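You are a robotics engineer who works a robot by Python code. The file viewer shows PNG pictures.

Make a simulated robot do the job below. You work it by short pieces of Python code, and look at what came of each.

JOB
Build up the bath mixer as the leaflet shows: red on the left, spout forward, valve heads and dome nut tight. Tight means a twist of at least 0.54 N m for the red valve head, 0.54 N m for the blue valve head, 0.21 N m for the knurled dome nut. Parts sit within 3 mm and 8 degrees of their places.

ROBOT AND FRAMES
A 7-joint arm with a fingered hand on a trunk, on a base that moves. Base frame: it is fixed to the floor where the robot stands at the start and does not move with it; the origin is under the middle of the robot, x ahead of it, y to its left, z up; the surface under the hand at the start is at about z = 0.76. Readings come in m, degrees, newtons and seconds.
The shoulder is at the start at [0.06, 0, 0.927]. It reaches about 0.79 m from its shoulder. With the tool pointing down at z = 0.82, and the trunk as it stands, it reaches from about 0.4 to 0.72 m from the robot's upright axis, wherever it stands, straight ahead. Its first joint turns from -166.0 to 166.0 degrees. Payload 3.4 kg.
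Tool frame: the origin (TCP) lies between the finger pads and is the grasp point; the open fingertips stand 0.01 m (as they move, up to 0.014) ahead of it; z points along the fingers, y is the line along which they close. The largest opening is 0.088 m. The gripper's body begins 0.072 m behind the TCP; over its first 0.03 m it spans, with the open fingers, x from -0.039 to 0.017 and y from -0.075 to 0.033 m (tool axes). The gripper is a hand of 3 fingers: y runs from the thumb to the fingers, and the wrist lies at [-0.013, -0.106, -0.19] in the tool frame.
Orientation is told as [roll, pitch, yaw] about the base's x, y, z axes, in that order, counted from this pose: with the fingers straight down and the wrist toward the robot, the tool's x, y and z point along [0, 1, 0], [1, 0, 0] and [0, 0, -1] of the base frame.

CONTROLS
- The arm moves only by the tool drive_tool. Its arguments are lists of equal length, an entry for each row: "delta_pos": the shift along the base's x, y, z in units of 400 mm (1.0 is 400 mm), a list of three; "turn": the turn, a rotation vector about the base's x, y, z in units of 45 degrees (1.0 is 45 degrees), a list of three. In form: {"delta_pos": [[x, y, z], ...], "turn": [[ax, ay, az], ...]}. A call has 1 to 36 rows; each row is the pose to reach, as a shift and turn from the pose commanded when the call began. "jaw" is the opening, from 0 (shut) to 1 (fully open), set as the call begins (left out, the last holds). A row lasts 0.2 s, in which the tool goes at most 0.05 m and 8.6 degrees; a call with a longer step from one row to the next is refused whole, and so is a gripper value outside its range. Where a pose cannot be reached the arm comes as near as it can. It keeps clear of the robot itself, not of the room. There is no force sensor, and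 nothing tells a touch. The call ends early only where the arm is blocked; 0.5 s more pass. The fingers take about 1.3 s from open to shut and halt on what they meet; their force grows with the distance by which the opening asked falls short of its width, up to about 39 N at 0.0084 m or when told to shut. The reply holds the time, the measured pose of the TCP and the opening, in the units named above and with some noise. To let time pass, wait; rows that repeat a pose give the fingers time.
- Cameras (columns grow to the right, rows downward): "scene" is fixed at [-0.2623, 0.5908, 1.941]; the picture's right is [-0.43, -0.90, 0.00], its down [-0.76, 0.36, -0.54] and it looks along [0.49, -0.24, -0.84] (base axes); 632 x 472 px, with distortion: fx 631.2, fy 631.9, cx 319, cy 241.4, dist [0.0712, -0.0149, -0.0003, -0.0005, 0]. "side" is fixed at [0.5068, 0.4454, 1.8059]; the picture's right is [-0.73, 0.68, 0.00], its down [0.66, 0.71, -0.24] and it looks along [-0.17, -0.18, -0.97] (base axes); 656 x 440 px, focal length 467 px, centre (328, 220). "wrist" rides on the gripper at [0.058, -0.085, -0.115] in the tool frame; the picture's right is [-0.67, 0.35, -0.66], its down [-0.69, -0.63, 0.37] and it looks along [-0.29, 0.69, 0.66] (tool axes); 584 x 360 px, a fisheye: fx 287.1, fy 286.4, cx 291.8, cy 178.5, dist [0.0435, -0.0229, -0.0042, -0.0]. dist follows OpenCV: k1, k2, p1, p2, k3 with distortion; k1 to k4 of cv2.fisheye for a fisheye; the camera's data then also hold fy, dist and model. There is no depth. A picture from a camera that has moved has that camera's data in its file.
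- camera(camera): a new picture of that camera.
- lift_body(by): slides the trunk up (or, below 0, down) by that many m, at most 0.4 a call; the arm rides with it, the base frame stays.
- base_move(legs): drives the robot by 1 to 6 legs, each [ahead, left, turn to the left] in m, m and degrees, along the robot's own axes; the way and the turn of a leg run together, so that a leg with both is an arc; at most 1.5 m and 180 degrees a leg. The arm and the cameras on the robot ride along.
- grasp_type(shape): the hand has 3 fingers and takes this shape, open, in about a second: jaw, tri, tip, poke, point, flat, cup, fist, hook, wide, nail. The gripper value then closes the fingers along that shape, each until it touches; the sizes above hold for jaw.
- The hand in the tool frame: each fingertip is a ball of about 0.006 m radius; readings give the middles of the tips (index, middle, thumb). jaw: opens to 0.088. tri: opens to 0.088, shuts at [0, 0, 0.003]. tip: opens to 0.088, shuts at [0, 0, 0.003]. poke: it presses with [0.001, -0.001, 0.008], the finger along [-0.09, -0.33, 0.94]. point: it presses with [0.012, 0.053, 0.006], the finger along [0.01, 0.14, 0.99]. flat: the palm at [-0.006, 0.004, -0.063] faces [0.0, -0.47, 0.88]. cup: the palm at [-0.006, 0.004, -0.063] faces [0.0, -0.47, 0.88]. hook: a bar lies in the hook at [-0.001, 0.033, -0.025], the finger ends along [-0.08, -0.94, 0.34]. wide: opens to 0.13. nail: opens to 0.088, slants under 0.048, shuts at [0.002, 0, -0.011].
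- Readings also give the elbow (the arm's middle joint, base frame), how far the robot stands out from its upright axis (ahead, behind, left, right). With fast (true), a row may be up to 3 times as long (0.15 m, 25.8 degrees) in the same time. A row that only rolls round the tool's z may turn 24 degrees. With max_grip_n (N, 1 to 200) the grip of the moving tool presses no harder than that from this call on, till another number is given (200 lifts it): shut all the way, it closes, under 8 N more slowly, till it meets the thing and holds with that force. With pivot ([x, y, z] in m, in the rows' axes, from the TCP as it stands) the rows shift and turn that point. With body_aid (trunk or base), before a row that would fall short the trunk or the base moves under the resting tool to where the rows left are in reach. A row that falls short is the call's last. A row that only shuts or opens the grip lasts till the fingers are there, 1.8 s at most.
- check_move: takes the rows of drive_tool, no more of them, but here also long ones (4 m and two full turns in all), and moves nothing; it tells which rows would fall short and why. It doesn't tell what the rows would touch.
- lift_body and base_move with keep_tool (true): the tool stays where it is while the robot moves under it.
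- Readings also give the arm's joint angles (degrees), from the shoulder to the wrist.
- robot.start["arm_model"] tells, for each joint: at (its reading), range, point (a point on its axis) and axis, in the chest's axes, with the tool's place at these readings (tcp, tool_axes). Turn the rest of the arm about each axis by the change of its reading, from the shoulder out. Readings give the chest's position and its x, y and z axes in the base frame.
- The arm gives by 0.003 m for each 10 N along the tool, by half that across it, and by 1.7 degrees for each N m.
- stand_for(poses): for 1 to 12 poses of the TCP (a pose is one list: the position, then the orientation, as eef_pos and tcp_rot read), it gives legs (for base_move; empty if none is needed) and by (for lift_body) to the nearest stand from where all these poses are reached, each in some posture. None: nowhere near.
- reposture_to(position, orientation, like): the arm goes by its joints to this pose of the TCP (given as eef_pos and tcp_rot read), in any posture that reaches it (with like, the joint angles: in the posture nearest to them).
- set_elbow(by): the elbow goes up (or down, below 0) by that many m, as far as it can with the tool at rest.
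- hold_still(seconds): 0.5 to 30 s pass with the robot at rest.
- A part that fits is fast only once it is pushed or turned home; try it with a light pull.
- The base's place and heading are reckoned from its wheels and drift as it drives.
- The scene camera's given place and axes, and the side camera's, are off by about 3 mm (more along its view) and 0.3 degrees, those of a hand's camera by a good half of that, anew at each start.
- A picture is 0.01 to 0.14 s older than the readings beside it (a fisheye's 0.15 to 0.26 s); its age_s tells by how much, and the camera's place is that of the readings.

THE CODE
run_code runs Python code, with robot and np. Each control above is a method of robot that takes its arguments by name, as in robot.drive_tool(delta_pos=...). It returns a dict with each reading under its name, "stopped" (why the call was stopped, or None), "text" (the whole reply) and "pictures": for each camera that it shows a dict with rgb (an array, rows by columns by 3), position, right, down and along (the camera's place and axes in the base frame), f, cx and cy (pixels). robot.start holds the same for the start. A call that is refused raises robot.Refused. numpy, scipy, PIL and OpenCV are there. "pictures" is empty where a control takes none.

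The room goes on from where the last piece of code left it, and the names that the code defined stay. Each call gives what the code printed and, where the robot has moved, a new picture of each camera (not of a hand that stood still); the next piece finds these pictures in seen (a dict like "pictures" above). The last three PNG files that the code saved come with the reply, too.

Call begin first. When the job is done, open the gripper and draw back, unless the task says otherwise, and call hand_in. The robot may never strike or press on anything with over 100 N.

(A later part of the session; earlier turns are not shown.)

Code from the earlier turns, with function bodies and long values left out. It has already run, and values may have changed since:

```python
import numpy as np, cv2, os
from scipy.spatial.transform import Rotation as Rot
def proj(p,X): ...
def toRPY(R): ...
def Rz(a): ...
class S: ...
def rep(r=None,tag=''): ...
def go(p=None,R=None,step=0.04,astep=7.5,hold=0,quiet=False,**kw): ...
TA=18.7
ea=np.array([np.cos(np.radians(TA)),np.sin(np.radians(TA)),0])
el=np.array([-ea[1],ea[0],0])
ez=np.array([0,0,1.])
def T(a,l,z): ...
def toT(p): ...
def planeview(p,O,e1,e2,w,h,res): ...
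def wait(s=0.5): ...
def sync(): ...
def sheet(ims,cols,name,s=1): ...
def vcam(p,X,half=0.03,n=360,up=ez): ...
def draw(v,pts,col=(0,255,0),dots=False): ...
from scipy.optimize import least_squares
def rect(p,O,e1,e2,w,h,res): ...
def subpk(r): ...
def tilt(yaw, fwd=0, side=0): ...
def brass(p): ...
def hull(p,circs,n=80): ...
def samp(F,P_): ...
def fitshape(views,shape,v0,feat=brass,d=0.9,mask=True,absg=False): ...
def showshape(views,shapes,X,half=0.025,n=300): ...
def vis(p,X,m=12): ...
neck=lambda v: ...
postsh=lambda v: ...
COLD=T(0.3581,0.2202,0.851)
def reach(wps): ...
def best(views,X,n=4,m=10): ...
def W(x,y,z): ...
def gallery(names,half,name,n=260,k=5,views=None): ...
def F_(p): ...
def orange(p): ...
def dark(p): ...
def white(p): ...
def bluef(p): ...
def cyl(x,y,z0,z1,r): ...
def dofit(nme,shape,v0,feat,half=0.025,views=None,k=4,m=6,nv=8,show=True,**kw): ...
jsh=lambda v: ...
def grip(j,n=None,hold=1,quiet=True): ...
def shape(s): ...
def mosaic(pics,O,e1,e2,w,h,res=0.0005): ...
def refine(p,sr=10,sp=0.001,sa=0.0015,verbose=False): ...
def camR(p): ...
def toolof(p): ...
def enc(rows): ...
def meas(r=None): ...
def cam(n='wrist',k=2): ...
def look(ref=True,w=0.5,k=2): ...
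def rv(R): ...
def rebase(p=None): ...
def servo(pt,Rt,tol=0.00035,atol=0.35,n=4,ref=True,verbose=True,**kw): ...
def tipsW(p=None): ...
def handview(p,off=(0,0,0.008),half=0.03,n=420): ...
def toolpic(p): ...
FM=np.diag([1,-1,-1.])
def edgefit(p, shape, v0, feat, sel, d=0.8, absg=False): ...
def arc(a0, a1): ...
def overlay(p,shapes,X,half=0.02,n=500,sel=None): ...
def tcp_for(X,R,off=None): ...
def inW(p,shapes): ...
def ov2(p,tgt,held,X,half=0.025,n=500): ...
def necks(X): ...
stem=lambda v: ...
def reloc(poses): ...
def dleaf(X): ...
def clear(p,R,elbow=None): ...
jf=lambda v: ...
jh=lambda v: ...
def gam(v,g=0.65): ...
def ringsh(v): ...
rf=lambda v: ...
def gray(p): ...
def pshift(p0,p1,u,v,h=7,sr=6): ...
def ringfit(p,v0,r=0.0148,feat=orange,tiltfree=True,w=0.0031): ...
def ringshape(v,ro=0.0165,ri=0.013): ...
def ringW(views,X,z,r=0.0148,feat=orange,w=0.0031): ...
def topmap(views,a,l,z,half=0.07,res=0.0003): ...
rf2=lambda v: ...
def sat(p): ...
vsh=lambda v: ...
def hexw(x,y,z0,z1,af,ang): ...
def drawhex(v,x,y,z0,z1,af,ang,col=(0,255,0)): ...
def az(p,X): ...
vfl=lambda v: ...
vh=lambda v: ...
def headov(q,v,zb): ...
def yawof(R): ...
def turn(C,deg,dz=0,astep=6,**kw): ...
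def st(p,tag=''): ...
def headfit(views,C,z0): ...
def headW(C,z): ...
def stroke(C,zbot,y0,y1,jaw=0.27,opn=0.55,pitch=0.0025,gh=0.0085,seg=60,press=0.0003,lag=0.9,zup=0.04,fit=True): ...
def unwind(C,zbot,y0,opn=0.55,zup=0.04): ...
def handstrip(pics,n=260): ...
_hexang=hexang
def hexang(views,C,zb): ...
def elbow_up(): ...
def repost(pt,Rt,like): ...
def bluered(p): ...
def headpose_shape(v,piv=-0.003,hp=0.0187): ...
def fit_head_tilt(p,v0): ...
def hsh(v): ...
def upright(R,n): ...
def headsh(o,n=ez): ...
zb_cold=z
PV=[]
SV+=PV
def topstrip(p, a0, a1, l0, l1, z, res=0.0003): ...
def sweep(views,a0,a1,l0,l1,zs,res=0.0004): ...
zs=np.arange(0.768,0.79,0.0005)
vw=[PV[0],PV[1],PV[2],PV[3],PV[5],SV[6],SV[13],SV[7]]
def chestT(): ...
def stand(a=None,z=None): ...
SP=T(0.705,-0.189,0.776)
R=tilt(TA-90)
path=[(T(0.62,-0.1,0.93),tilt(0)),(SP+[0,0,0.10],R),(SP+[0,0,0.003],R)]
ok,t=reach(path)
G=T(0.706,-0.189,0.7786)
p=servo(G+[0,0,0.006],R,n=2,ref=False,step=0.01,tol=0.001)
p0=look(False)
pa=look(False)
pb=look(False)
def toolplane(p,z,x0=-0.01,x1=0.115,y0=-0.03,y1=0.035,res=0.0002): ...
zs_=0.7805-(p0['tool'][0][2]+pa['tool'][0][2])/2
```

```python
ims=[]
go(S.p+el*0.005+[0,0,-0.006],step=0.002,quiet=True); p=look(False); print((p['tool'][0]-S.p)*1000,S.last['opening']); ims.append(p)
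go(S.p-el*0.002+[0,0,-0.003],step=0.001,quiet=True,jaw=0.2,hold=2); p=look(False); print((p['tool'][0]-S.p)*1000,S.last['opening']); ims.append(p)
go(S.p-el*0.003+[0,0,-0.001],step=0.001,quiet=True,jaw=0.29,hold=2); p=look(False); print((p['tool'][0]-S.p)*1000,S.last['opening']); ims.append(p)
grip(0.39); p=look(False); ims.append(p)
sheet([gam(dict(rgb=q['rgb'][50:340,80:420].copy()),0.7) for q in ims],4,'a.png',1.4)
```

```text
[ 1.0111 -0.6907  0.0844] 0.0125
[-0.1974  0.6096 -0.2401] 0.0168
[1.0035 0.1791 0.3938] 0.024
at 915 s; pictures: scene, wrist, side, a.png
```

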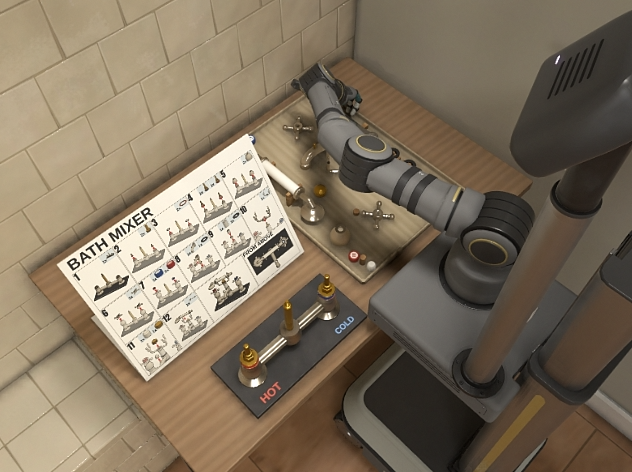

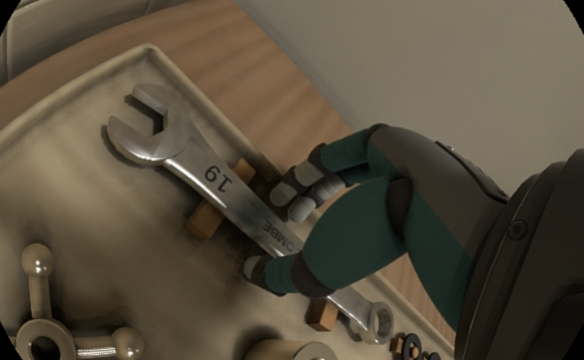

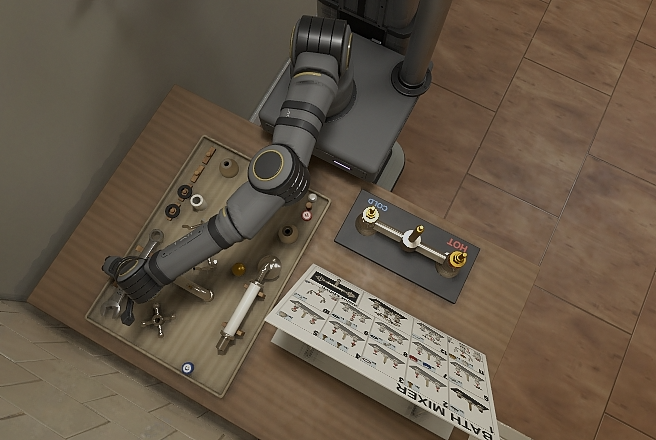

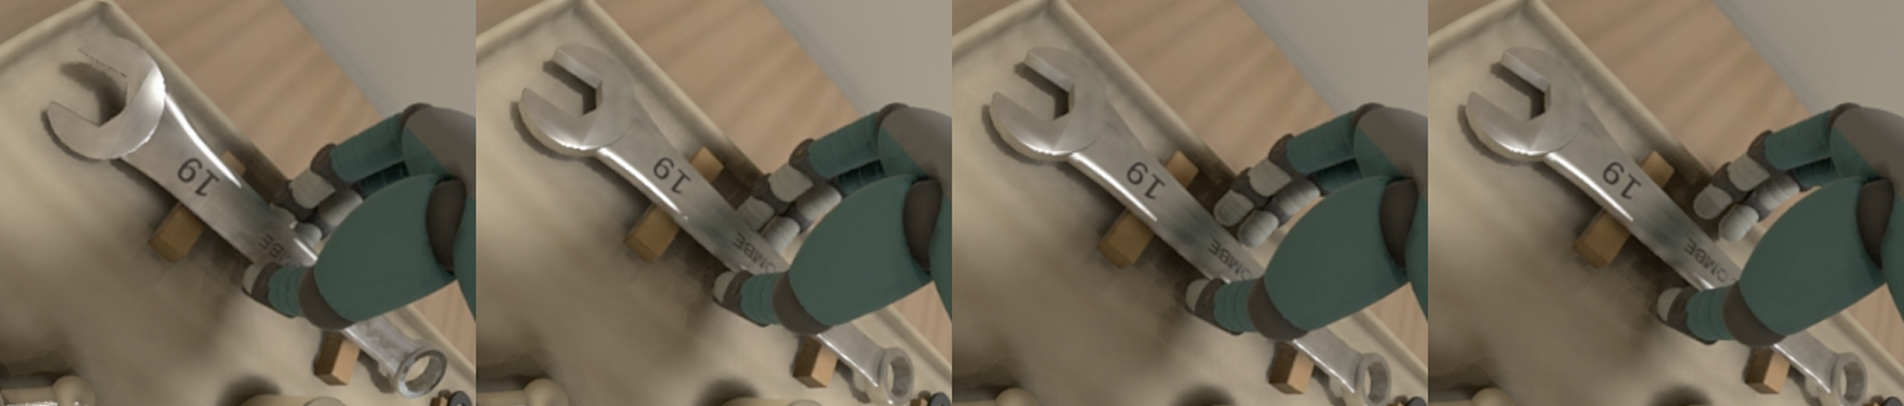

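```python
go(S.p+[0,0,0.05],quiet=True,step=0.015); shape('nail'); grip(0.36)
p=look(False); rebase(p); pref=p
sheet([topstrip(p,0.58,0.82,-0.225,-0.155,0.779,0.0002)],1,'b.png')
G=T(0.707,-0.1885,0.7682)
p=servo(G+[0,0,0.008],R,n=2,ref=False,step=0.01,tol=0.001); rebase(p)
go(G,R,quiet=True,step=0.003); p0=look(False); print((p0['tool'][0]-G)*1000,S.last['fingertips'])
grip(0.25); grip(0.0,6); pa=look(False); print(S.last['opening'],S.last['fingertips'],(pa['tool'][0]-G)*1000)
zs_=0.7805-(p0['tool'][0][2]+pa['tool'][0][2])/2; print(zs_)
sheet([toolplane(q,zs_) for q in (p0,pa)],2,'a.png')
```

```text
servo [-1.27 -1.18 -1.15] [0.23 0.28 0.18] None
 servo [ 1.09 -0.77  0.32] [-0.04 -0.3   0.3 ] None
[-0.5365 -1.2374  0.7618] [[0.0007, 0.0221, -0.0107], [-0.0063, -0.0038, -0.0389], [0.0014, -0.0217, -0.0112]]
0.0186 [[0.0026, 0.0133, -0.0126], [-0.0069, -0.0023, -0.0499], [0.0022, -0.0138, -0.012]] [-0.5967 -2.7259  1.4863]
0.011175916899209937
at 926 s; pictures: scene, wrist, side, b.png, a.png
```

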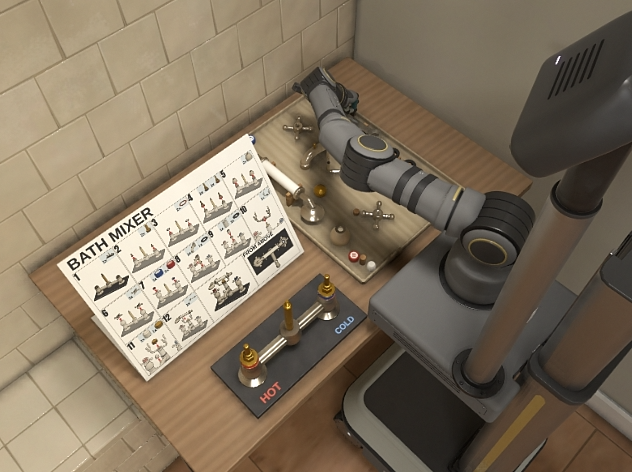

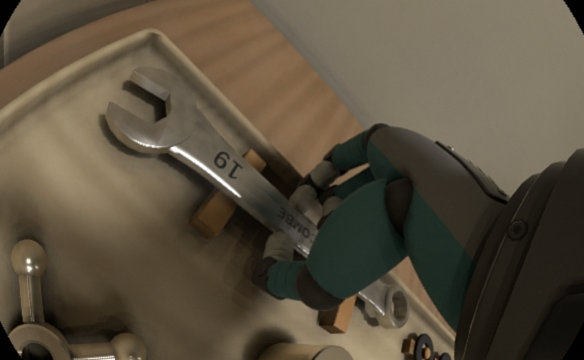

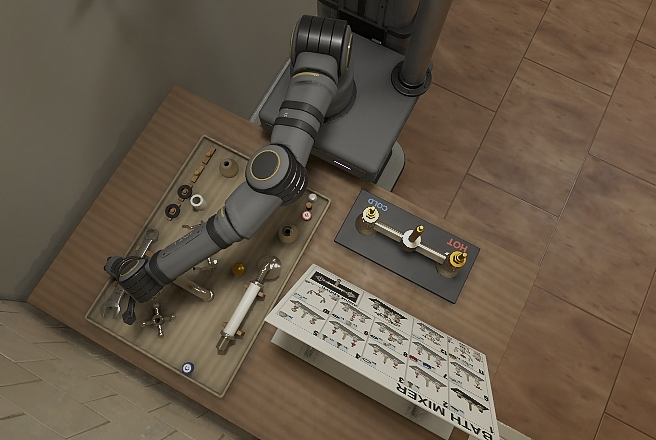

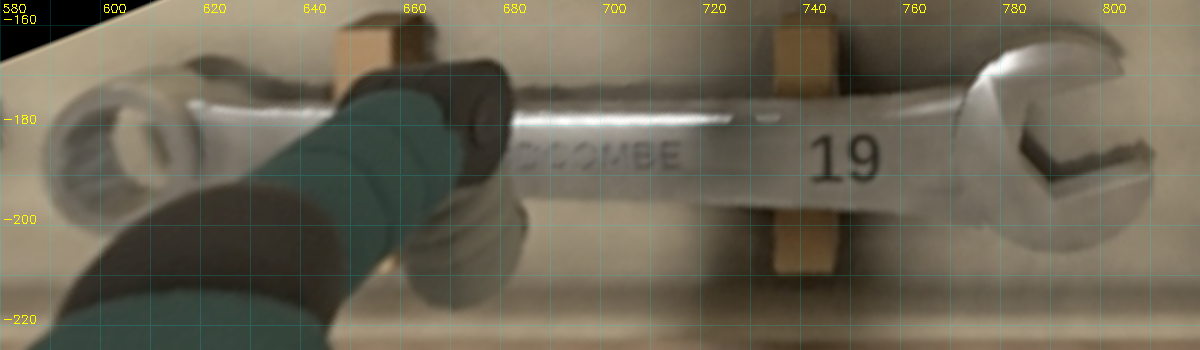

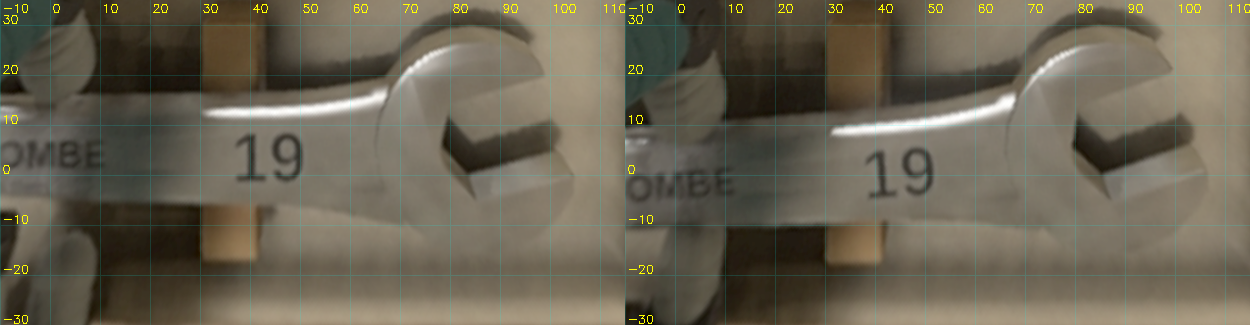

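```python
grip(0.0,16); pa2=look(False); print(S.last['opening'],S.last['fingertips'])
go(S.p+[0,0,0.006],step=0.002,quiet=True); pb=look(False); print(S.last['opening'],S.last['fingertips'])
wait(2); pc=look(False); print(S.last['opening'],S.last['fingertips'])
sheet([toolplane(q,zs_,-0.11,0.115,-0.03,0.035,0.00025) for q in (pa2,pb,pc)],1,'a.png')
```

```text
0.0167 [[0.0024, 0.013, -0.0114], [-0.0069, -0.0023, -0.0499], [0.0021, -0.0124, -0.0122]]
0.0162 [[0.0024, 0.013, -0.0114], [-0.0069, -0.0023, -0.0499], [0.002, -0.0134, -0.0122]]
0.0162 [[0.0024, 0.013, -0.0114], [-0.0069, -0.0023, -0.0499], [0.002, -0.0134, -0.0122]]
at 931 s; pictures: scene, wrist, side, a.png
```

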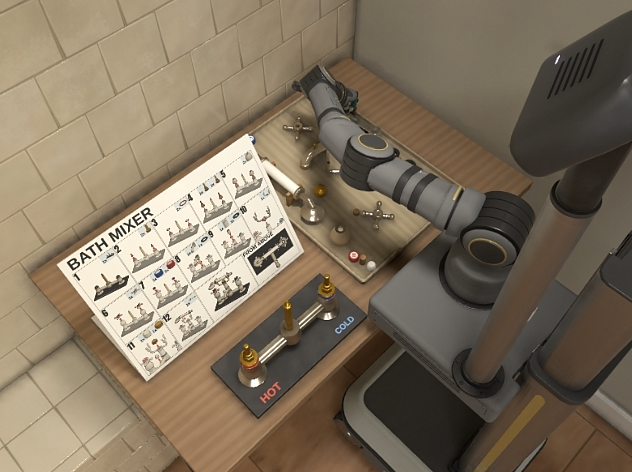

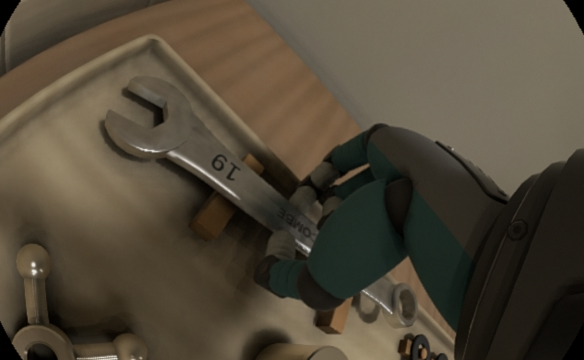

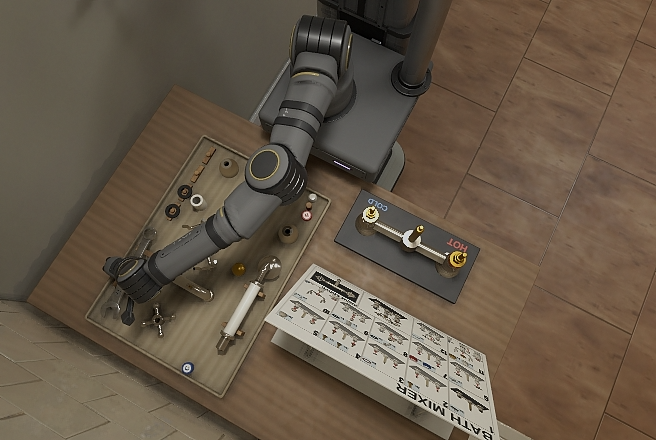

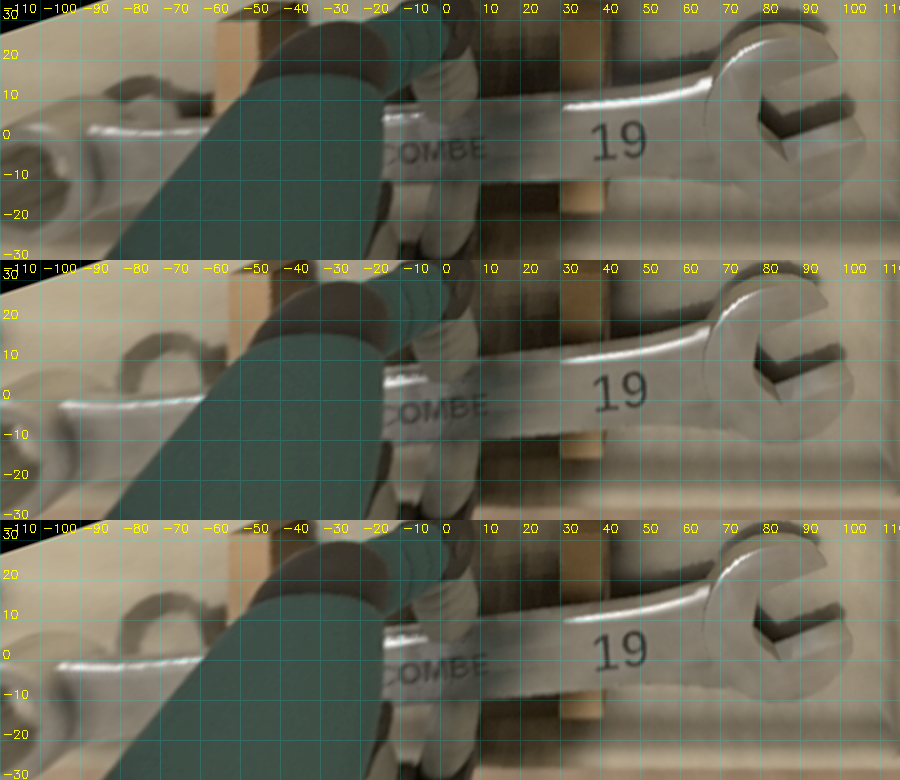

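```python
go(S.p+[0,0,-0.006],step=0.002,quiet=True); grip(0.34,200); p=look(False)
go(S.p+ea*0.006-el*0.0003,quiet=True,step=0.003); p0=look(False); print((p0['tool'][0]-S.p)*1000,toT(p0['tool'][0]))
grip(0.25); grip(0.0,8); grip(0.0,18); pa=look(False); print(S.last['opening'],S.last['fingertips'])
go(S.p+[0,0,0.008],step=0.002,quiet=True); pb=look(False); print(S.last['opening'],S.last['fingertips'])
wait(4); pc=look(False)
print(pshift(pa,pb,138,118,14,10),pshift(pa,pb,398,303,10,12),pshift(pb,pc,138,118,14),pshift(pb,pc,398,303,10))
sheet([toolplane(q,zs_,-0.125,0.105,-0.03,0.035,0.00025) for q in (p0,pa,pb,pc)],2,'a.png')
```

```text
[-0.9501 -1.253   1.0471] [ 0.7117 -0.1897  0.7692]
0.0158 [[0.0027, 0.0127, -0.0127], [-0.0066, -0.002, -0.0485], [0.0015, -0.0127, -0.0127]]
0.0151 [[0.003, 0.0132, -0.0112], [-0.0066, -0.002, -0.0485], [0.0015, -0.0127, -0.0127]]
(-7.97, -5.17) (-9.95, 2.44) (-0.84, 0.03) (1.06, 0.39)
at 945 s; pictures: scene, wrist, side, a.png
```

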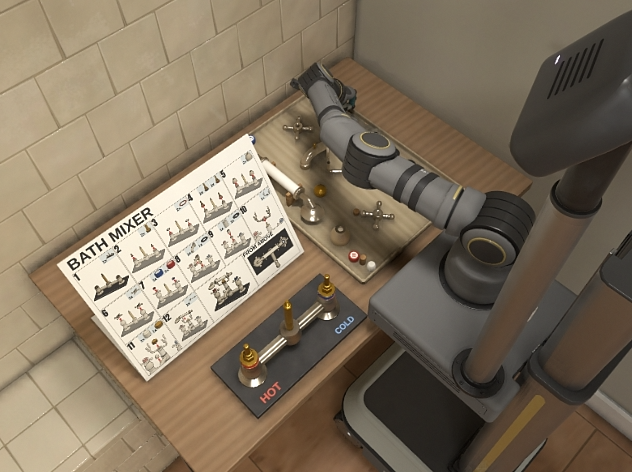

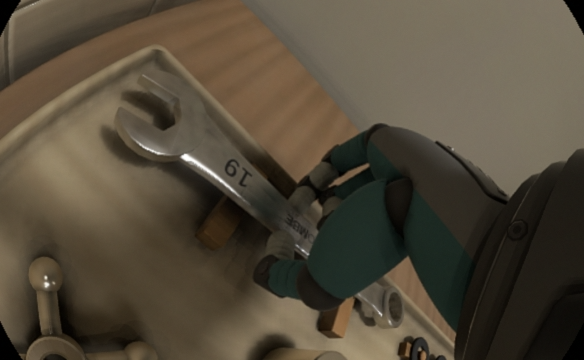

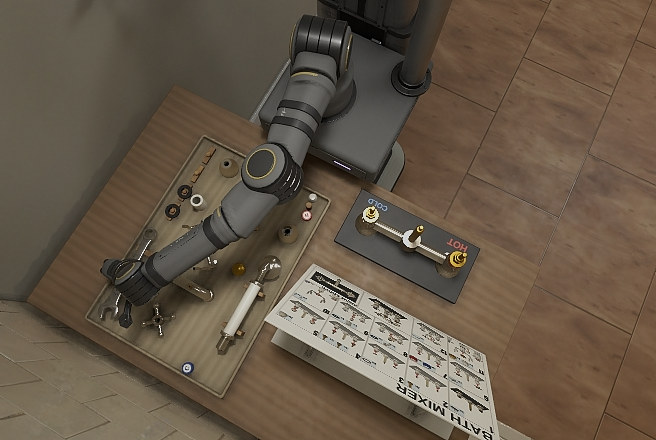

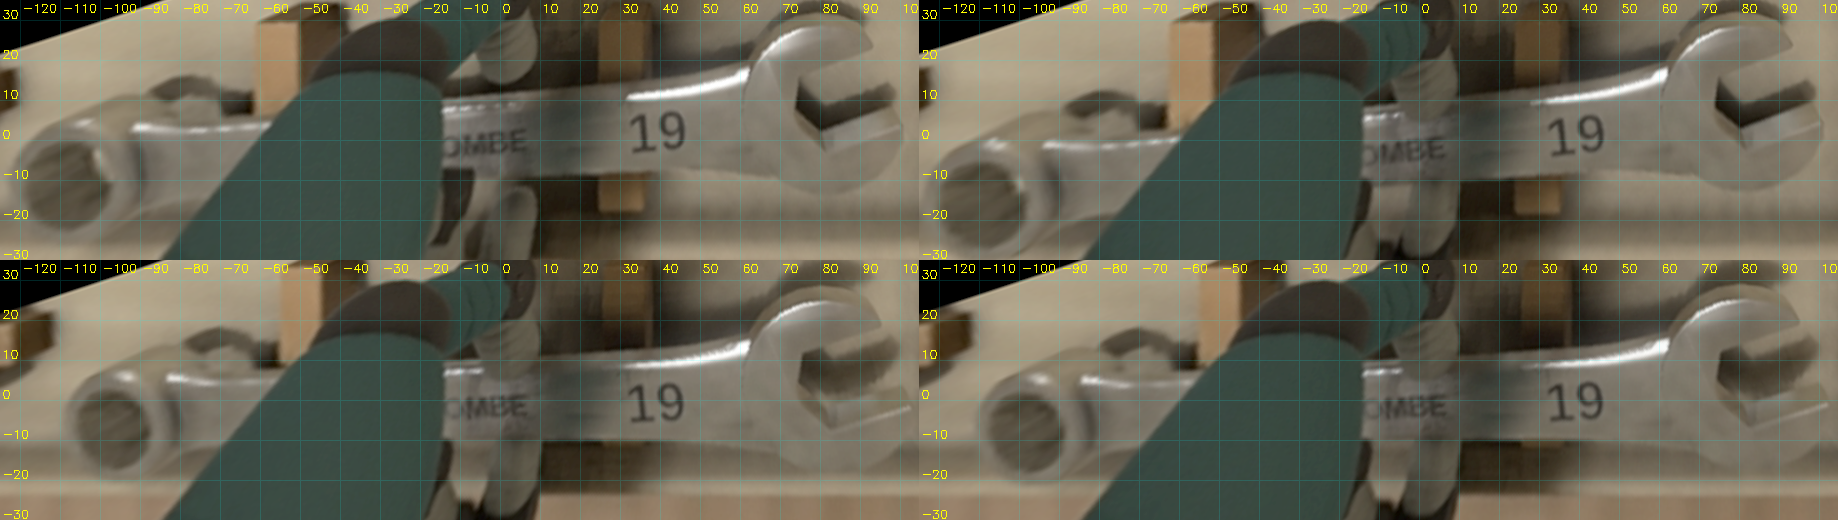

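```python
spref=p0; SP_PICK=(S.p-[0,0,0.008],S.R.copy(),p0['tool'])
go(S.p+[0,0,0.10],step=0.012,quiet=True); pd=look(False); print(S.last['opening'],pshift(pc,pd,136,115,14,10),pshift(pc,pd,388,305,10,12))
go(T(0.62,-0.14,0.89),tilt(-60),step=0.02,quiet=True)
stand(0.06)
pe=look(False); print(S.last['opening'],pshift(pc,pe,136,115,14,10),pshift(pc,pe,388,305,10,12))
sheet([toolplane(q,zs_,-0.125,0.105,-0.03,0.035,0.00025) for q in (pd,pe)],2,'a.png'); rep()
```

```text
0.0151 None (-0.64, -0.23)
base None
chest [ 0.0604 -0.0003  1.0329]
0.0151 None (-1.43, 1.03)
 t 951.7 pos [0.5859, 0.0484, 0.8897] rot [0.0, 0.2, -59.7] open 0.0151 err mm [-2.3 -1.9  1.7] deg [0. 0. 0.] q [-46.0, 58.0, -73.4, 99.1, 29.2, 44.0, 52.4]
at 952 s; pictures: scene, wrist, side, a.png
```

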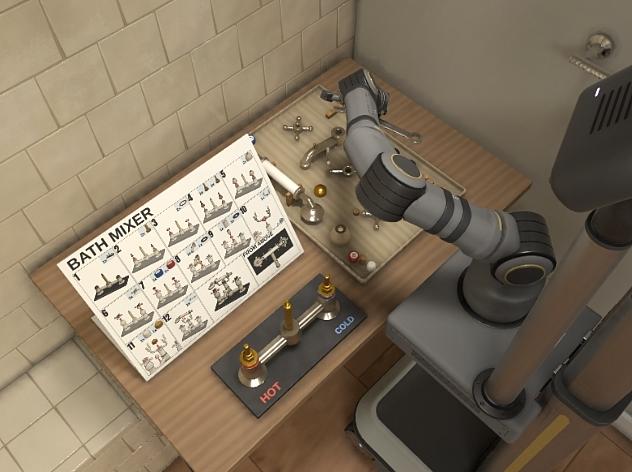

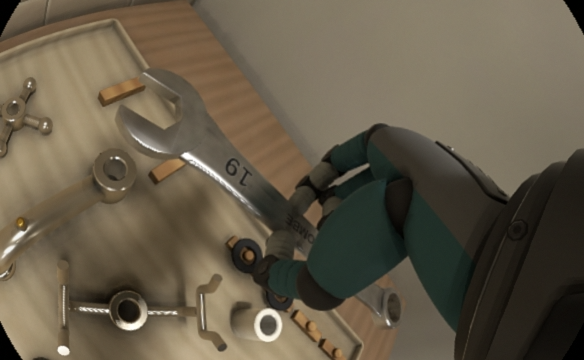

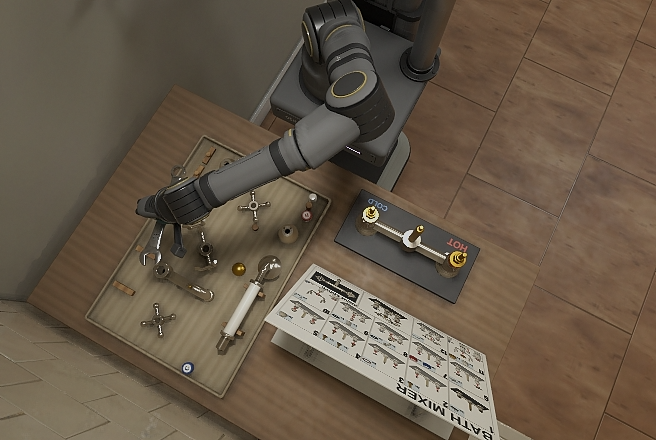

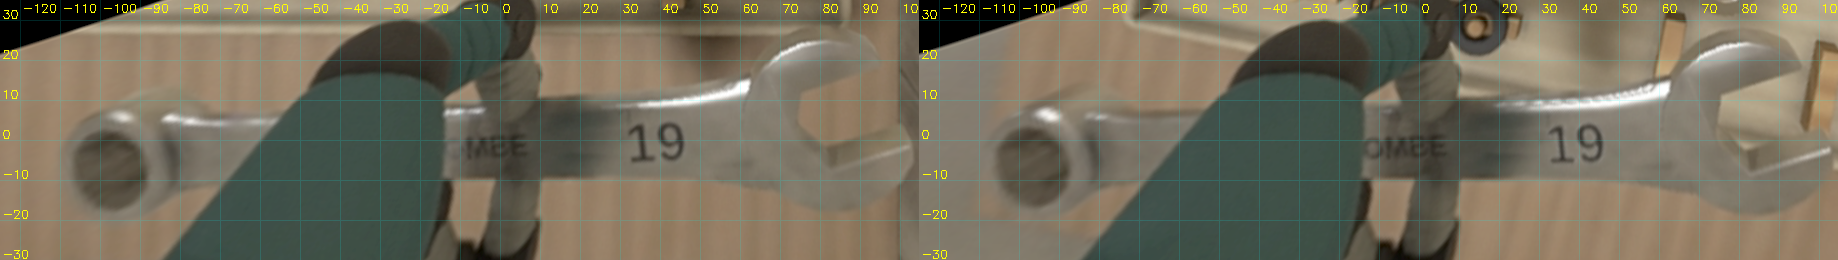

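```python
JAW=np.array([[93.3,23.3],[75,17.3],[73.7,8.2],[82.2,-2.3],[100.5,4.0]])*1e-3
JC=np.array([0.0879,0.0106,zs_-0.0043]); JD=np.radians(18.5); GP=np.array([0.0022,0.001,zs_-0.0045])
FEAT=[(np.array([0.039,0.0023,zs_-0.0015]),0.009,0.0065),(np.array([-0.002,0.0,zs_-0.0015]),0.009,0.004),(np.array([-0.108,-0.0115,zs_]),0.013,0.013)]
def sp_T(x): 
    Rm=Rot.from_rotvec(x[3:]).as_matrix(); return Rm,GP+x[:3]-Rm@GP
def patch(q,c_,hx,hy,Rm=np.eye(3),t=np.zeros(3),res=0.00025):
    O=Rm@(c_+[-hx,hy,0])+t; im=planeview(q,O,Rm[:,0],-Rm[:,1],2*hx,2*hy,res).astype(np.float32).mean(2); im=np.log(im+10); return im-cv2.GaussianBlur(im,(0,0),10)
S.spx=np.array([0,-0.001,0,0,-np.radians(4),0.009])
def sp_pose(p,verbose=True):
    q=toolpic(p); q0=toolpic(spref); x=S.spx.copy()
    for it in range(2):
        Rm,t=sp_T(x); Xs=[];Us=[];sc2=[]
        for k,(c_,hx,hy) in enumerate(FEAT):
            m=0.004 if it==0 else 0.002
            a=patch(q0,c_,hx,hy); b_=patch(q,c_,hx+m,hy+m,Rm,t); s=subpk(cv2.matchTemplate(b_,a,cv2.TM_CCOEFF_NORMED)); sc2.append(round(s[2],2) if s else None)
            if s and s[2]>0.3: Xs.append(c_); Us.append(proj(q,Rm@(c_+[s[0]*0.00025-m,-(s[1]*0.00025-m),0])+t)[0])
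        Xs=np.array(Xs);Us=np.array(Us)
        def f(x):
            Rm,t=sp_T(x); return np.r_[((proj(q,Xs@Rm.T+t)-Us)/0.4).ravel(),x[0]/0.0007,(x[1]+0.001)/0.001,x[2]/0.0005,x[3]/0.03,(x[4]-S.spx[4])/0.05,(x[5]-S.spx[5])/0.05]
        x=least_squares(f,x,x_scale=1e-3).x
    S.spx=x; Rm,t=sp_T(x)
    if verbose: print(' spanner t',(x[:3]*1000).round(1),'roll,pitch,yaw',np.degrees(x[3:]).round(1),'jaw',((Rm@JC+t)*1000).round(1),sc2)
    return Rm,t
def sp_target(C,zj,slot,back=0):
    # tool pose that puts the jaw centre on axis C at height zj, slot pointing at azimuth slot, spanner level
    Rm,t=sp_T(S.spx); Wd=Rz(slot-np.degrees(JD))      # spanner ref axes in the world
    Rt=Wd@Rm.T@FM; d=np.array([np.cos(np.radians(slot)),np.sin(np.radians(slot)),0])
    return np.array([C[0],C[1],zj])-back*d-Rt@FM@(Rm@JC+t),Rt
def sp_view(p,C,zb,hexa,half=0.035,n=560):
    Rm,t=sp_T(S.spx); tp,tR=p['tool']; v=gam(vcam(p,np.array([C[0],C[1],zb+0.02]),half,n),0.75)
    J=(np.c_[JAW,np.full(5,zs_)]@Rm.T+t)@(tR@FM).T+tp
    for i in range(4): draw(v,np.linspace(J[i],J[i+1],6),(255,0,255),dots=True)
    drawhex(v,C[0],C[1],zb+0.0107,zb+0.0228,0.0185,hexa)
    jc=tp+tR@FM@(Rm@JC+t); d=tR@FM@Rm@np.array([np.cos(JD),np.sin(JD),0]); e=jc-np.array([C[0],C[1],zb])
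    print(' jaw along %.1f across %.1f z %.1f slot %.1f'%(e@d*1000,np.cross(d,e)[2]*1000,e[2]*1000,np.degrees(np.arctan2(d[1],d[0]))))
    return v
for q in (pc,pd,pe): sp_pose(q)
pt,Rt=sp_target(COLD,zb_cold+0.0175,160,0.035); print(toT(pt),toRPY(Rt),clear(pt,Rt))
path=[(T(0.56,-0.10,0.90),tilt(0)),(T(0.50,0.0,0.90),tilt(45)),(pt+[0,0,0.03]-0.02*el,Rt),(pt,Rt)]
ok,t=reach(path+[sp_target(COLD,zb_cold+0.0175,160),sp_target(COLD,zb_cold+0.0175,140)]); print(t[:300])
if ok:
    go(*path[0],quiet=True,step=0.02,astep=6); go(*path[1],quiet=True,step=0.02,astep=6)
    reloc([(None,None)])
    go(*path[2],quiet=True,step=0.02); p=look(); sp_pose(p); rebase(p)
    p=servo(*sp_target(COLD,zb_cold+0.0175,160,0.035),n=2,step=0.015); sp_pose(p)
    sheet([sp_view(p,COLD,zb_cold,10,0.06)],1,'a.png'); rep()
```

```text
spanner t [ 0.3 -1.1 -0. ] roll,pitch,yaw [ 0.1 -3.4  0.6] jaw [87.9 10.4 11.9] [0.93, 0.86, 0.72]
 spanner t [ 0.3 -1.1  0. ] roll,pitch,yaw [ 0.1 -3.6  0.6] jaw [87.9 10.3 12.3] [0.94, 0.86, 0.7]
 spanner t [ 0.4 -1.2  0. ] roll,pitch,yaw [ 0.1 -3.9  0.3] jaw [88.   9.9 12.7] [0.9, 0.87, 0.7]
[0.4414 0.1288 0.8561] [-3.8919 -0.1206 51.167 ] {'cam': np.float64(0.213), 'wrist': np.float64(0.222), 'body': np.float64(0.132), 'fore': np.float64(0.232), 'tips': np.float64(0.044)}
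would fall short: row 5, 6 (row 5: joint 4 at its end (1 is at the shoulder); short by 0.013 m and 0.0 degrees; the last pose is in reach with the trunk moved by -0.15 m; with body_aid the robot looks for a place from which the rows are in reach)
fingertips at the last pose, as now bent (base frame)
at 952 s; pictures: scene, wrist, side
```

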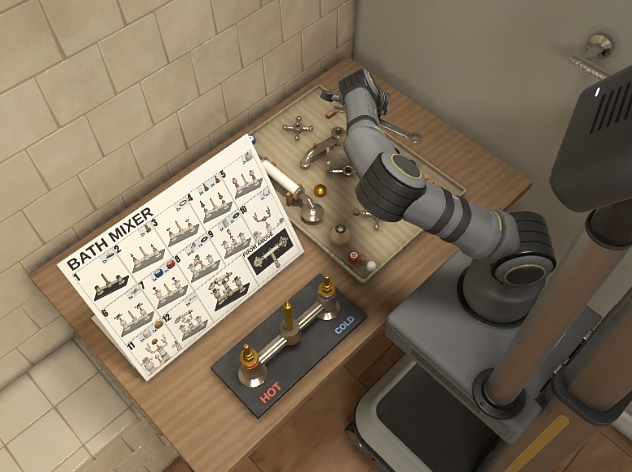

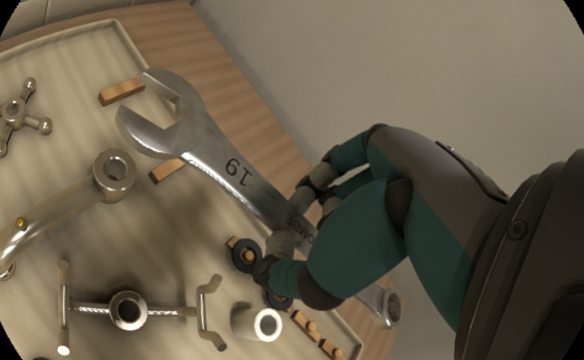

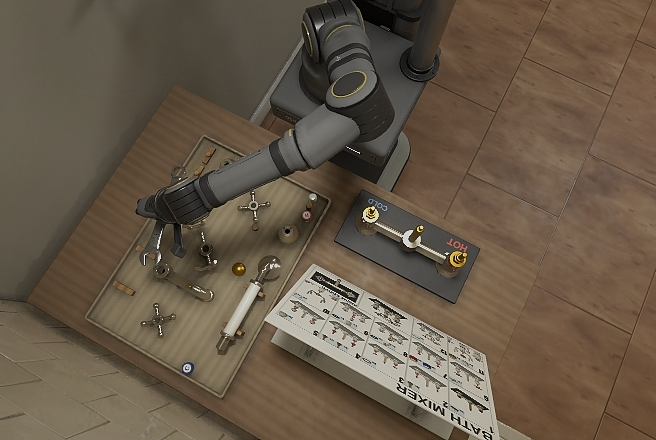

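```python
stand(-0.01)
path=[(T(0.52,-0.10,0.90),tilt(0)),(T(0.50,0.0,0.90),tilt(45)),(pt+[0,0,0.03]-0.02*el,Rt),(pt,Rt)]
ok,t=reach(path+[sp_target(COLD,zb_cold+0.0175,160),sp_target(COLD,zb_cold+0.0175,140)]); print(t[:300])
if ok:
    go(*path[0],quiet=True,step=0.02,astep=6); go(*path[1],quiet=True,step=0.02,astep=6)
    reloc([(None,None)])
    go(*path[2],quiet=True,step=0.02); p=look(); sp_pose(p); rebase(p)
    p=servo(*sp_target(COLD,zb_cold+0.0175,160,0.035),n=2,step=0.015); sp_pose(p)
    sheet([sp_view(p,COLD,zb_cold,10,0.06)],1,'a.png'); rep()
```

```text
base None
chest [-0.0093  0.0018  1.0327]
every row is in reach
fingertips at the last pose, as now bent (base frame): [[0.33, 0.263, 0.866], [0.321, 0.248, 0.905], [0.308, 0.248, 0.867]]
10 0.021 [-0.8 -1.8 -0.4] [0.1  0.08 0.1 ]
numpy/_core/fromnumeric.py:3860: RuntimeWarning: Mean of empty slice.
  return _methods._mean(a, axis=axis, dtype=dtype,
numpy/_core/_methods.py:144: RuntimeWarning: invalid value encountered in scalar divide
  ret = ret.dtype.type(ret / rcount)
numpy/linalg/_linalg.py:2431: RuntimeWarning: invalid value encountered in det
  r = _umath_linalg.det(a, signature=signature)
Traceback (most recent call last):
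  File "code89", line 7, in <module>
    reloc([(None,None)])
    ~~~~~^^^^^^^^^^^^^^^
  File "code29", line 13, in reloc
    print('G',rv(S.G),'g',S.g,'chest T',toT(S.G@np.array(S.last['chest position'])+S.g))
              ~~^^^^^
  File "code20", line 17, in rv
    def rv(R): return np.degrees(Rot.from_matrix(R).as_rotvec())
                                 ~~~~~~~~~~~~~~~^^^
numpy.linalg.LinAlgError: SVD did not converge
at 958 s; pictures: scene, wrist, side
```

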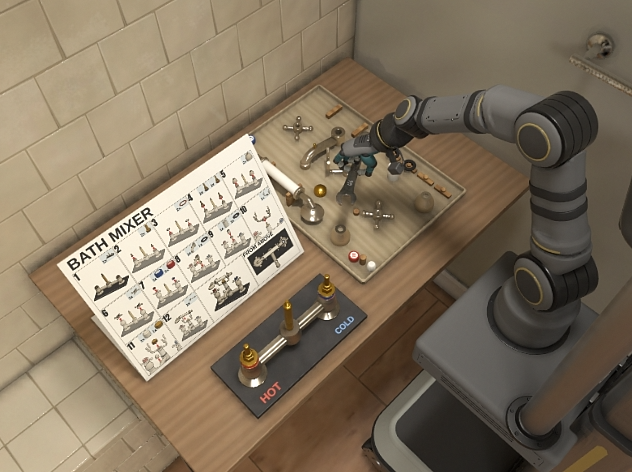

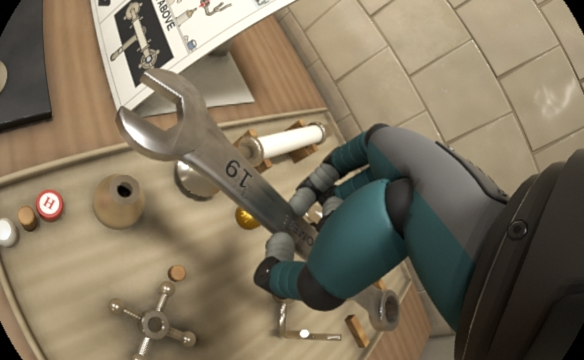

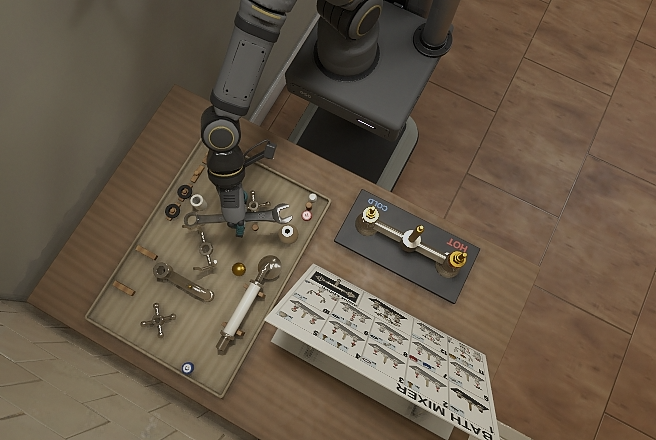

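```python
S.G=Rz(-0.11); S.g=np.array([0.0009,-0.0020,0.0]); wait(); sync()
def reloc(poses):
    A=[];B=[]
    for pt,Rt in poses:
        if pt is not None: go(pt,Rt,quiet=True,step=0.025)
        wait(0.6); p=cam()
        q=refine(p,sr=30,sp=0.02,sa=0.03); q=refine(q,sp=0.003,sa=0.003)
        print(q['nlm'],round(q['rms'],3),((toolof(q)[0]-toolof(p)[0])*1000).round(1),rv(camR(q)@camR(p).T).round(2))
        if q['nlm']>15 and q['rms']<0.15: A.append(toolof(p));B.append(toolof(q))
    if not A: print('no reloc'); return
    yaw=np.mean([rv(b[1]@a[1].T)[2] for a,b in zip(A,B)]); Gd=Rz(yaw); gd=np.mean([b[0]-Gd@a[0] for a,b in zip(A,B)],0)
    S.G=Gd@S.G; S.g=Gd@S.g+gd; S.p=Gd@S.p+gd; S.R=Gd@S.R
    print('G',rv(S.G),'g',S.g,'chest T',chestT())
print(toT(S.p),toRPY(S.R))
reloc([path[2]])
p=look(); sp_pose(p); rebase(p)
p=servo(*sp_target(COLD,zb_cold+0.0175,160,0.035),n=2,step=0.015); sp_pose(p)
sheet([sp_view(p,COLD,zb_cold,10,0.06)],1,'a.png'); rep()
```

```text
[ 0.4972 -0.0019  0.8997] [ 0.2   0.   44.69]
59 0.028 [ 0.1  1.2 -0.1] [0.03 0.03 0.07]
G [ 0.      0.     -0.0353] g [ 0.0013 -0.0013 -0.0001] chest T [-0.0101  0.0008  1.0324]
 spanner t [ 0.1 -0.2 -0.2] roll,pitch,yaw [ 0.  -5.3  0.3] jaw [87.5 10.9 14.6] [0.93, 0.56, 0.7]
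 servo [-0.19  0.37  0.48] [ 0.22 -0.   -0.16] 52
 servo [-0.07  0.48 -0.16] [-0.23  0.24  0.34] 51
 spanner t [ 0.3 -0.4 -0.1] roll,pitch,yaw [ 0.  -6.  -0.6] jaw [87.8  9.2 15.7] [0.92, 0.56, 0.59]
 jaw along -35.3 across -2.5 z 18.6 slot 158.8
 t 964.1 pos [0.3778, 0.265, 0.857] rot [-5.5, -0.3, 50.9] open 0.0144 err mm [ 2.  -1.   0.5] deg [ 0.1 -0.3 -0.3] q [16.4, 16.8, 32.3, 129.3, 56.8, -1.0, -79.2]
at 964 s; pictures: scene, wrist, side, a.png
```

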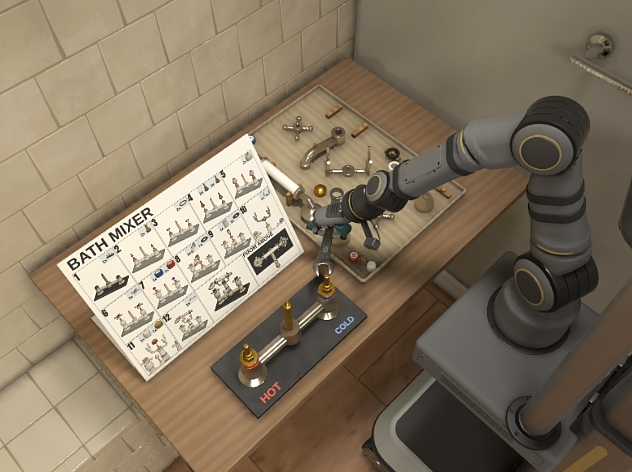

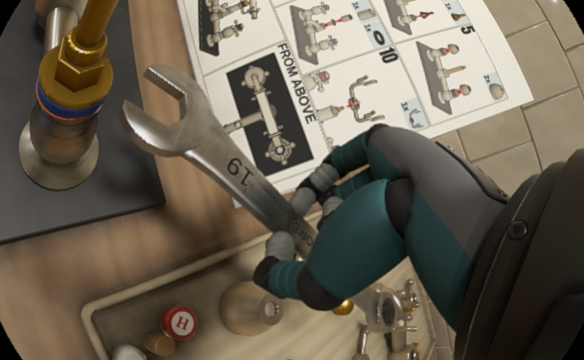

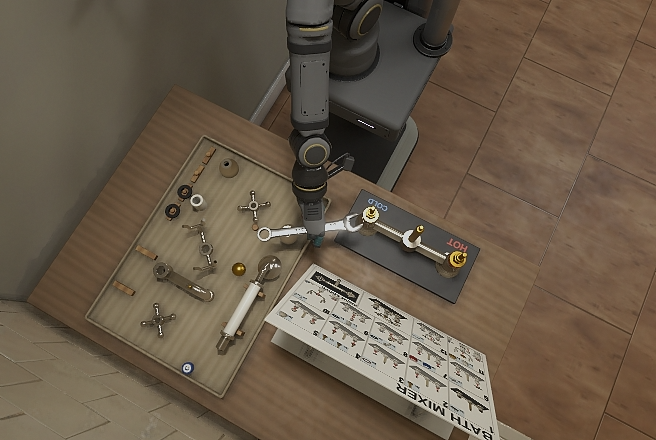

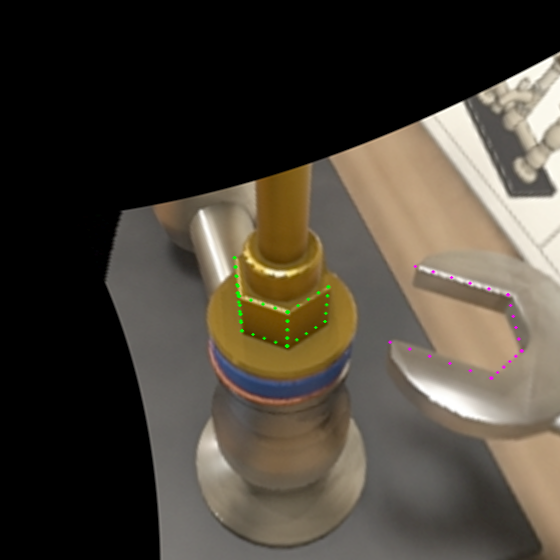

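```python
def sp_step(C,zb,hexa,slot,back,ims,zj=0.0172,n=420,half=0.032):
    p=S.pic; rebase(p); go(*sp_target(C,zb+zj,slot,back),step=0.005,quiet=True); p=look(); sp_pose(p)
    print(' back',back,'e',((p['tool'][0]-S.p)*1000).round(1)); ims.append(sp_view(p,C,zb,hexa,half,n)); return p
ims=[]
for back in (0.024,0.021): p=sp_step(COLD,zb_cold,10,160,back,ims)
for back in (0.014,0.007):
    go(*[a for a in (S.p+0.007*np.array([np.cos(np.radians(160)),np.sin(np.radians(160)),0]),S.R)],step=0.002,quiet=True); p=look(); sp_pose(p)
    e=(p['tool'][0]-S.p); print(back,(e*1000).round(1)); ims.append(sp_view(p,COLD,zb_cold,10,0.032,420))
    if np.linalg.norm(e)>0.002: break
sheet(ims,4,'a.png')
```

```text
spanner t [ 0.3 -0.4 -0.2] roll,pitch,yaw [ 0.  -6.2 -0.8] jaw [87.8  9.  16. ] [0.91, 0.58, 0.66]
 back 0.024 e [-0.8  0.6  0.9]
 jaw along -22.9 across -0.4 z 18.8 slot 159.9
 spanner t [ 0.3 -0.4 -0.2] roll,pitch,yaw [-0.  -6.4 -0.8] jaw [87.8  9.  16.3] [0.91, 0.56, 0.62]
 back 0.021 e [ 0.2 -0.  -0.3]
 jaw along -21.2 across -0.0 z 16.9 slot 160.0
 spanner t [ 0.3 -0.4 -0.2] roll,pitch,yaw [ 0.  -6.2 -0.6] jaw [87.8  9.3 15.9] [0.91, 0.57, 0.66]
0.014 [-0.2  0.   0.1]
 jaw along -13.8 across 0.1 z 16.8 slot 160.0
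 spanner t [ 0.1 -0.4 -0.2] roll,pitch,yaw [-0.  -6.  -0.6] jaw [87.6  9.3 15.6] [0.91, 0.59, 0.65]
0.007 [ 0.4 -0.4  1. ]
 jaw along -7.8 across 0.3 z 17.6 slot 160.0
at 970 s; pictures: scene, wrist, side, a.png
```

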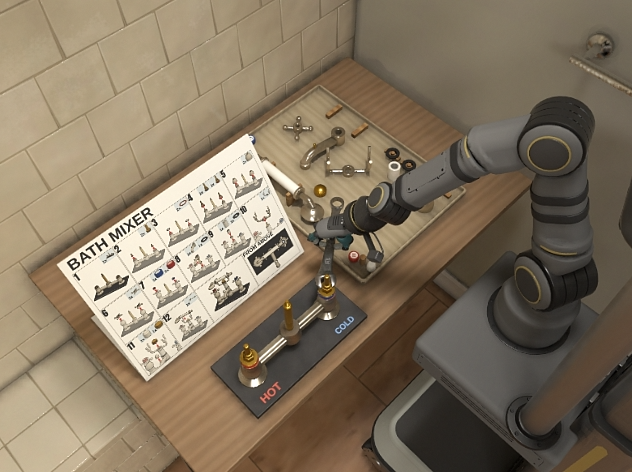

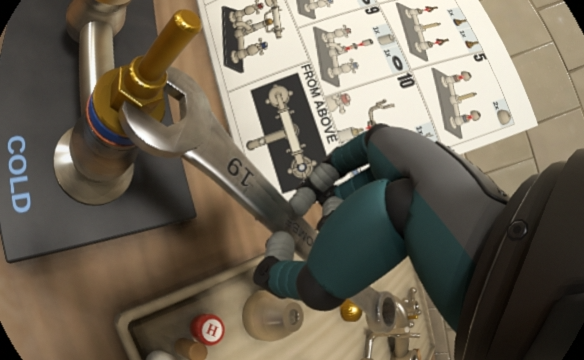

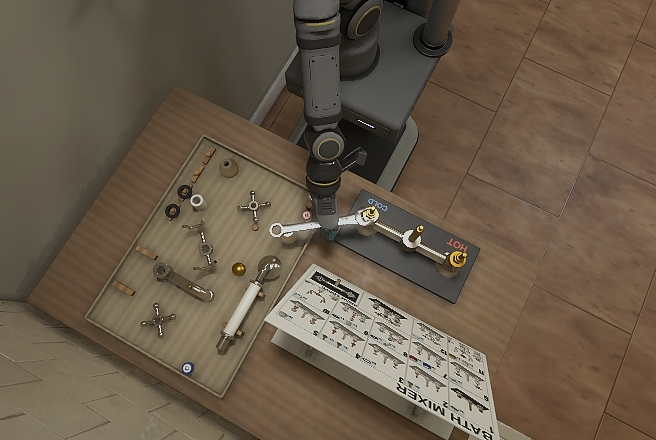

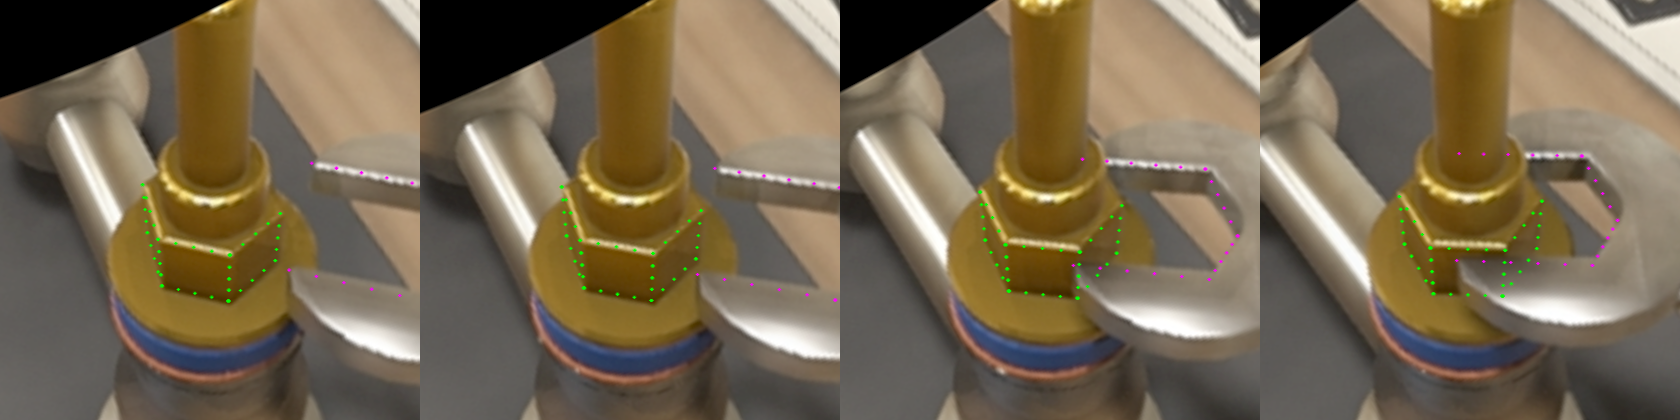

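```python
def udir(a): return np.array([np.cos(np.radians(a)),np.sin(np.radians(a)),0])
def sp_state(p,C,zb,tag=''):
    Rm,t=sp_pose(p,False); tp,tR=p['tool']; g=tp+tR@FM@(Rm@GP+t); r=g-C; r[2]=0; L=np.linalg.norm(r); tang=np.cross(ez,r/L)   # +tang = counter-clockwise = lag
    e=tp-S.p; d=tR@FM@Rm@np.array([np.cos(JD),np.sin(JD),0]); jc=tp+tR@FM@(Rm@JC+t)-[C[0],C[1],zb]
    p['near']=False; h=_hexang([p],C,zb,0.0185,0.0107,0.0228)[0]
    print(tag,'cmd yaw %.1f lever %.0f give tang %.2f rad %.2f z %.2f rotz %.2f | slot %.1f along %.1f z %.1f hex %.1f | in hand y %.1f yaw %.1f pitch %.1f open %.1f'%(yawof(S.R),L*1000,e@tang*1000,e@r/L*1000,e[2]*1000,rv(tR@S.R.T)[2],np.degrees(np.arctan2(d[1],d[0])),jc@d*1000,jc[2]*1000,h,S.spx[1]*1000,np.degrees(S.spx[5]),np.degrees(S.spx[4]),S.last['opening']*1000))
    return e@tang
go(S.p+0.008*udir(160)-[0,0,0.0005],step=0.002,quiet=True); p=look(); g0=sp_state(p,COLD,zb_cold,'on'); ims=[sp_view(p,COLD,zb_cold,10,0.032,420)]
for k in range(4):
    turn(COLD,-3,astep=1.5); p=look(); g=sp_state(p,COLD,zb_cold)
    if g-g0>0.0012: break
ims.append(sp_view(p,COLD,zb_cold,10,0.032,420))
sheet(ims,2,'a.png')
```

```text
on cmd yaw 52.3 lever 86 give tang -0.32 rad 0.27 z -0.17 rotz -0.17 | slot 159.9 along 0.5 z 17.5 hex 10.0 | in hand y -0.4 yaw -0.7 pitch -7.0 open 14.9
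 jaw along 0.5 across 0.5 z 17.5 slot 159.9
 cmd yaw 49.3 lever 86 give tang -0.12 rad 0.40 z 0.18 rotz -0.10 | slot 157.1 along 0.8 z 17.7 hex 10.0 | in hand y -0.4 yaw -0.6 pitch -7.0 open 14.9
 cmd yaw 46.3 lever 86 give tang 0.57 rad 0.31 z -0.18 rotz -0.04 | slot 154.8 along 0.9 z 17.8 hex 8.5 | in hand y -0.7 yaw 0.1 pitch -7.4 open 15.0
 cmd yaw 43.3 lever 86 give tang 1.34 rad 0.29 z 0.03 rotz 0.05 | slot 152.4 along 0.8 z 17.7 hex 6.5 | in hand y -0.9 yaw 0.6 pitch -7.3 open 15.0
 jaw along 0.8 across 0.4 z 17.7 slot 152.4
at 976 s; pictures: scene, wrist, side, a.png
```

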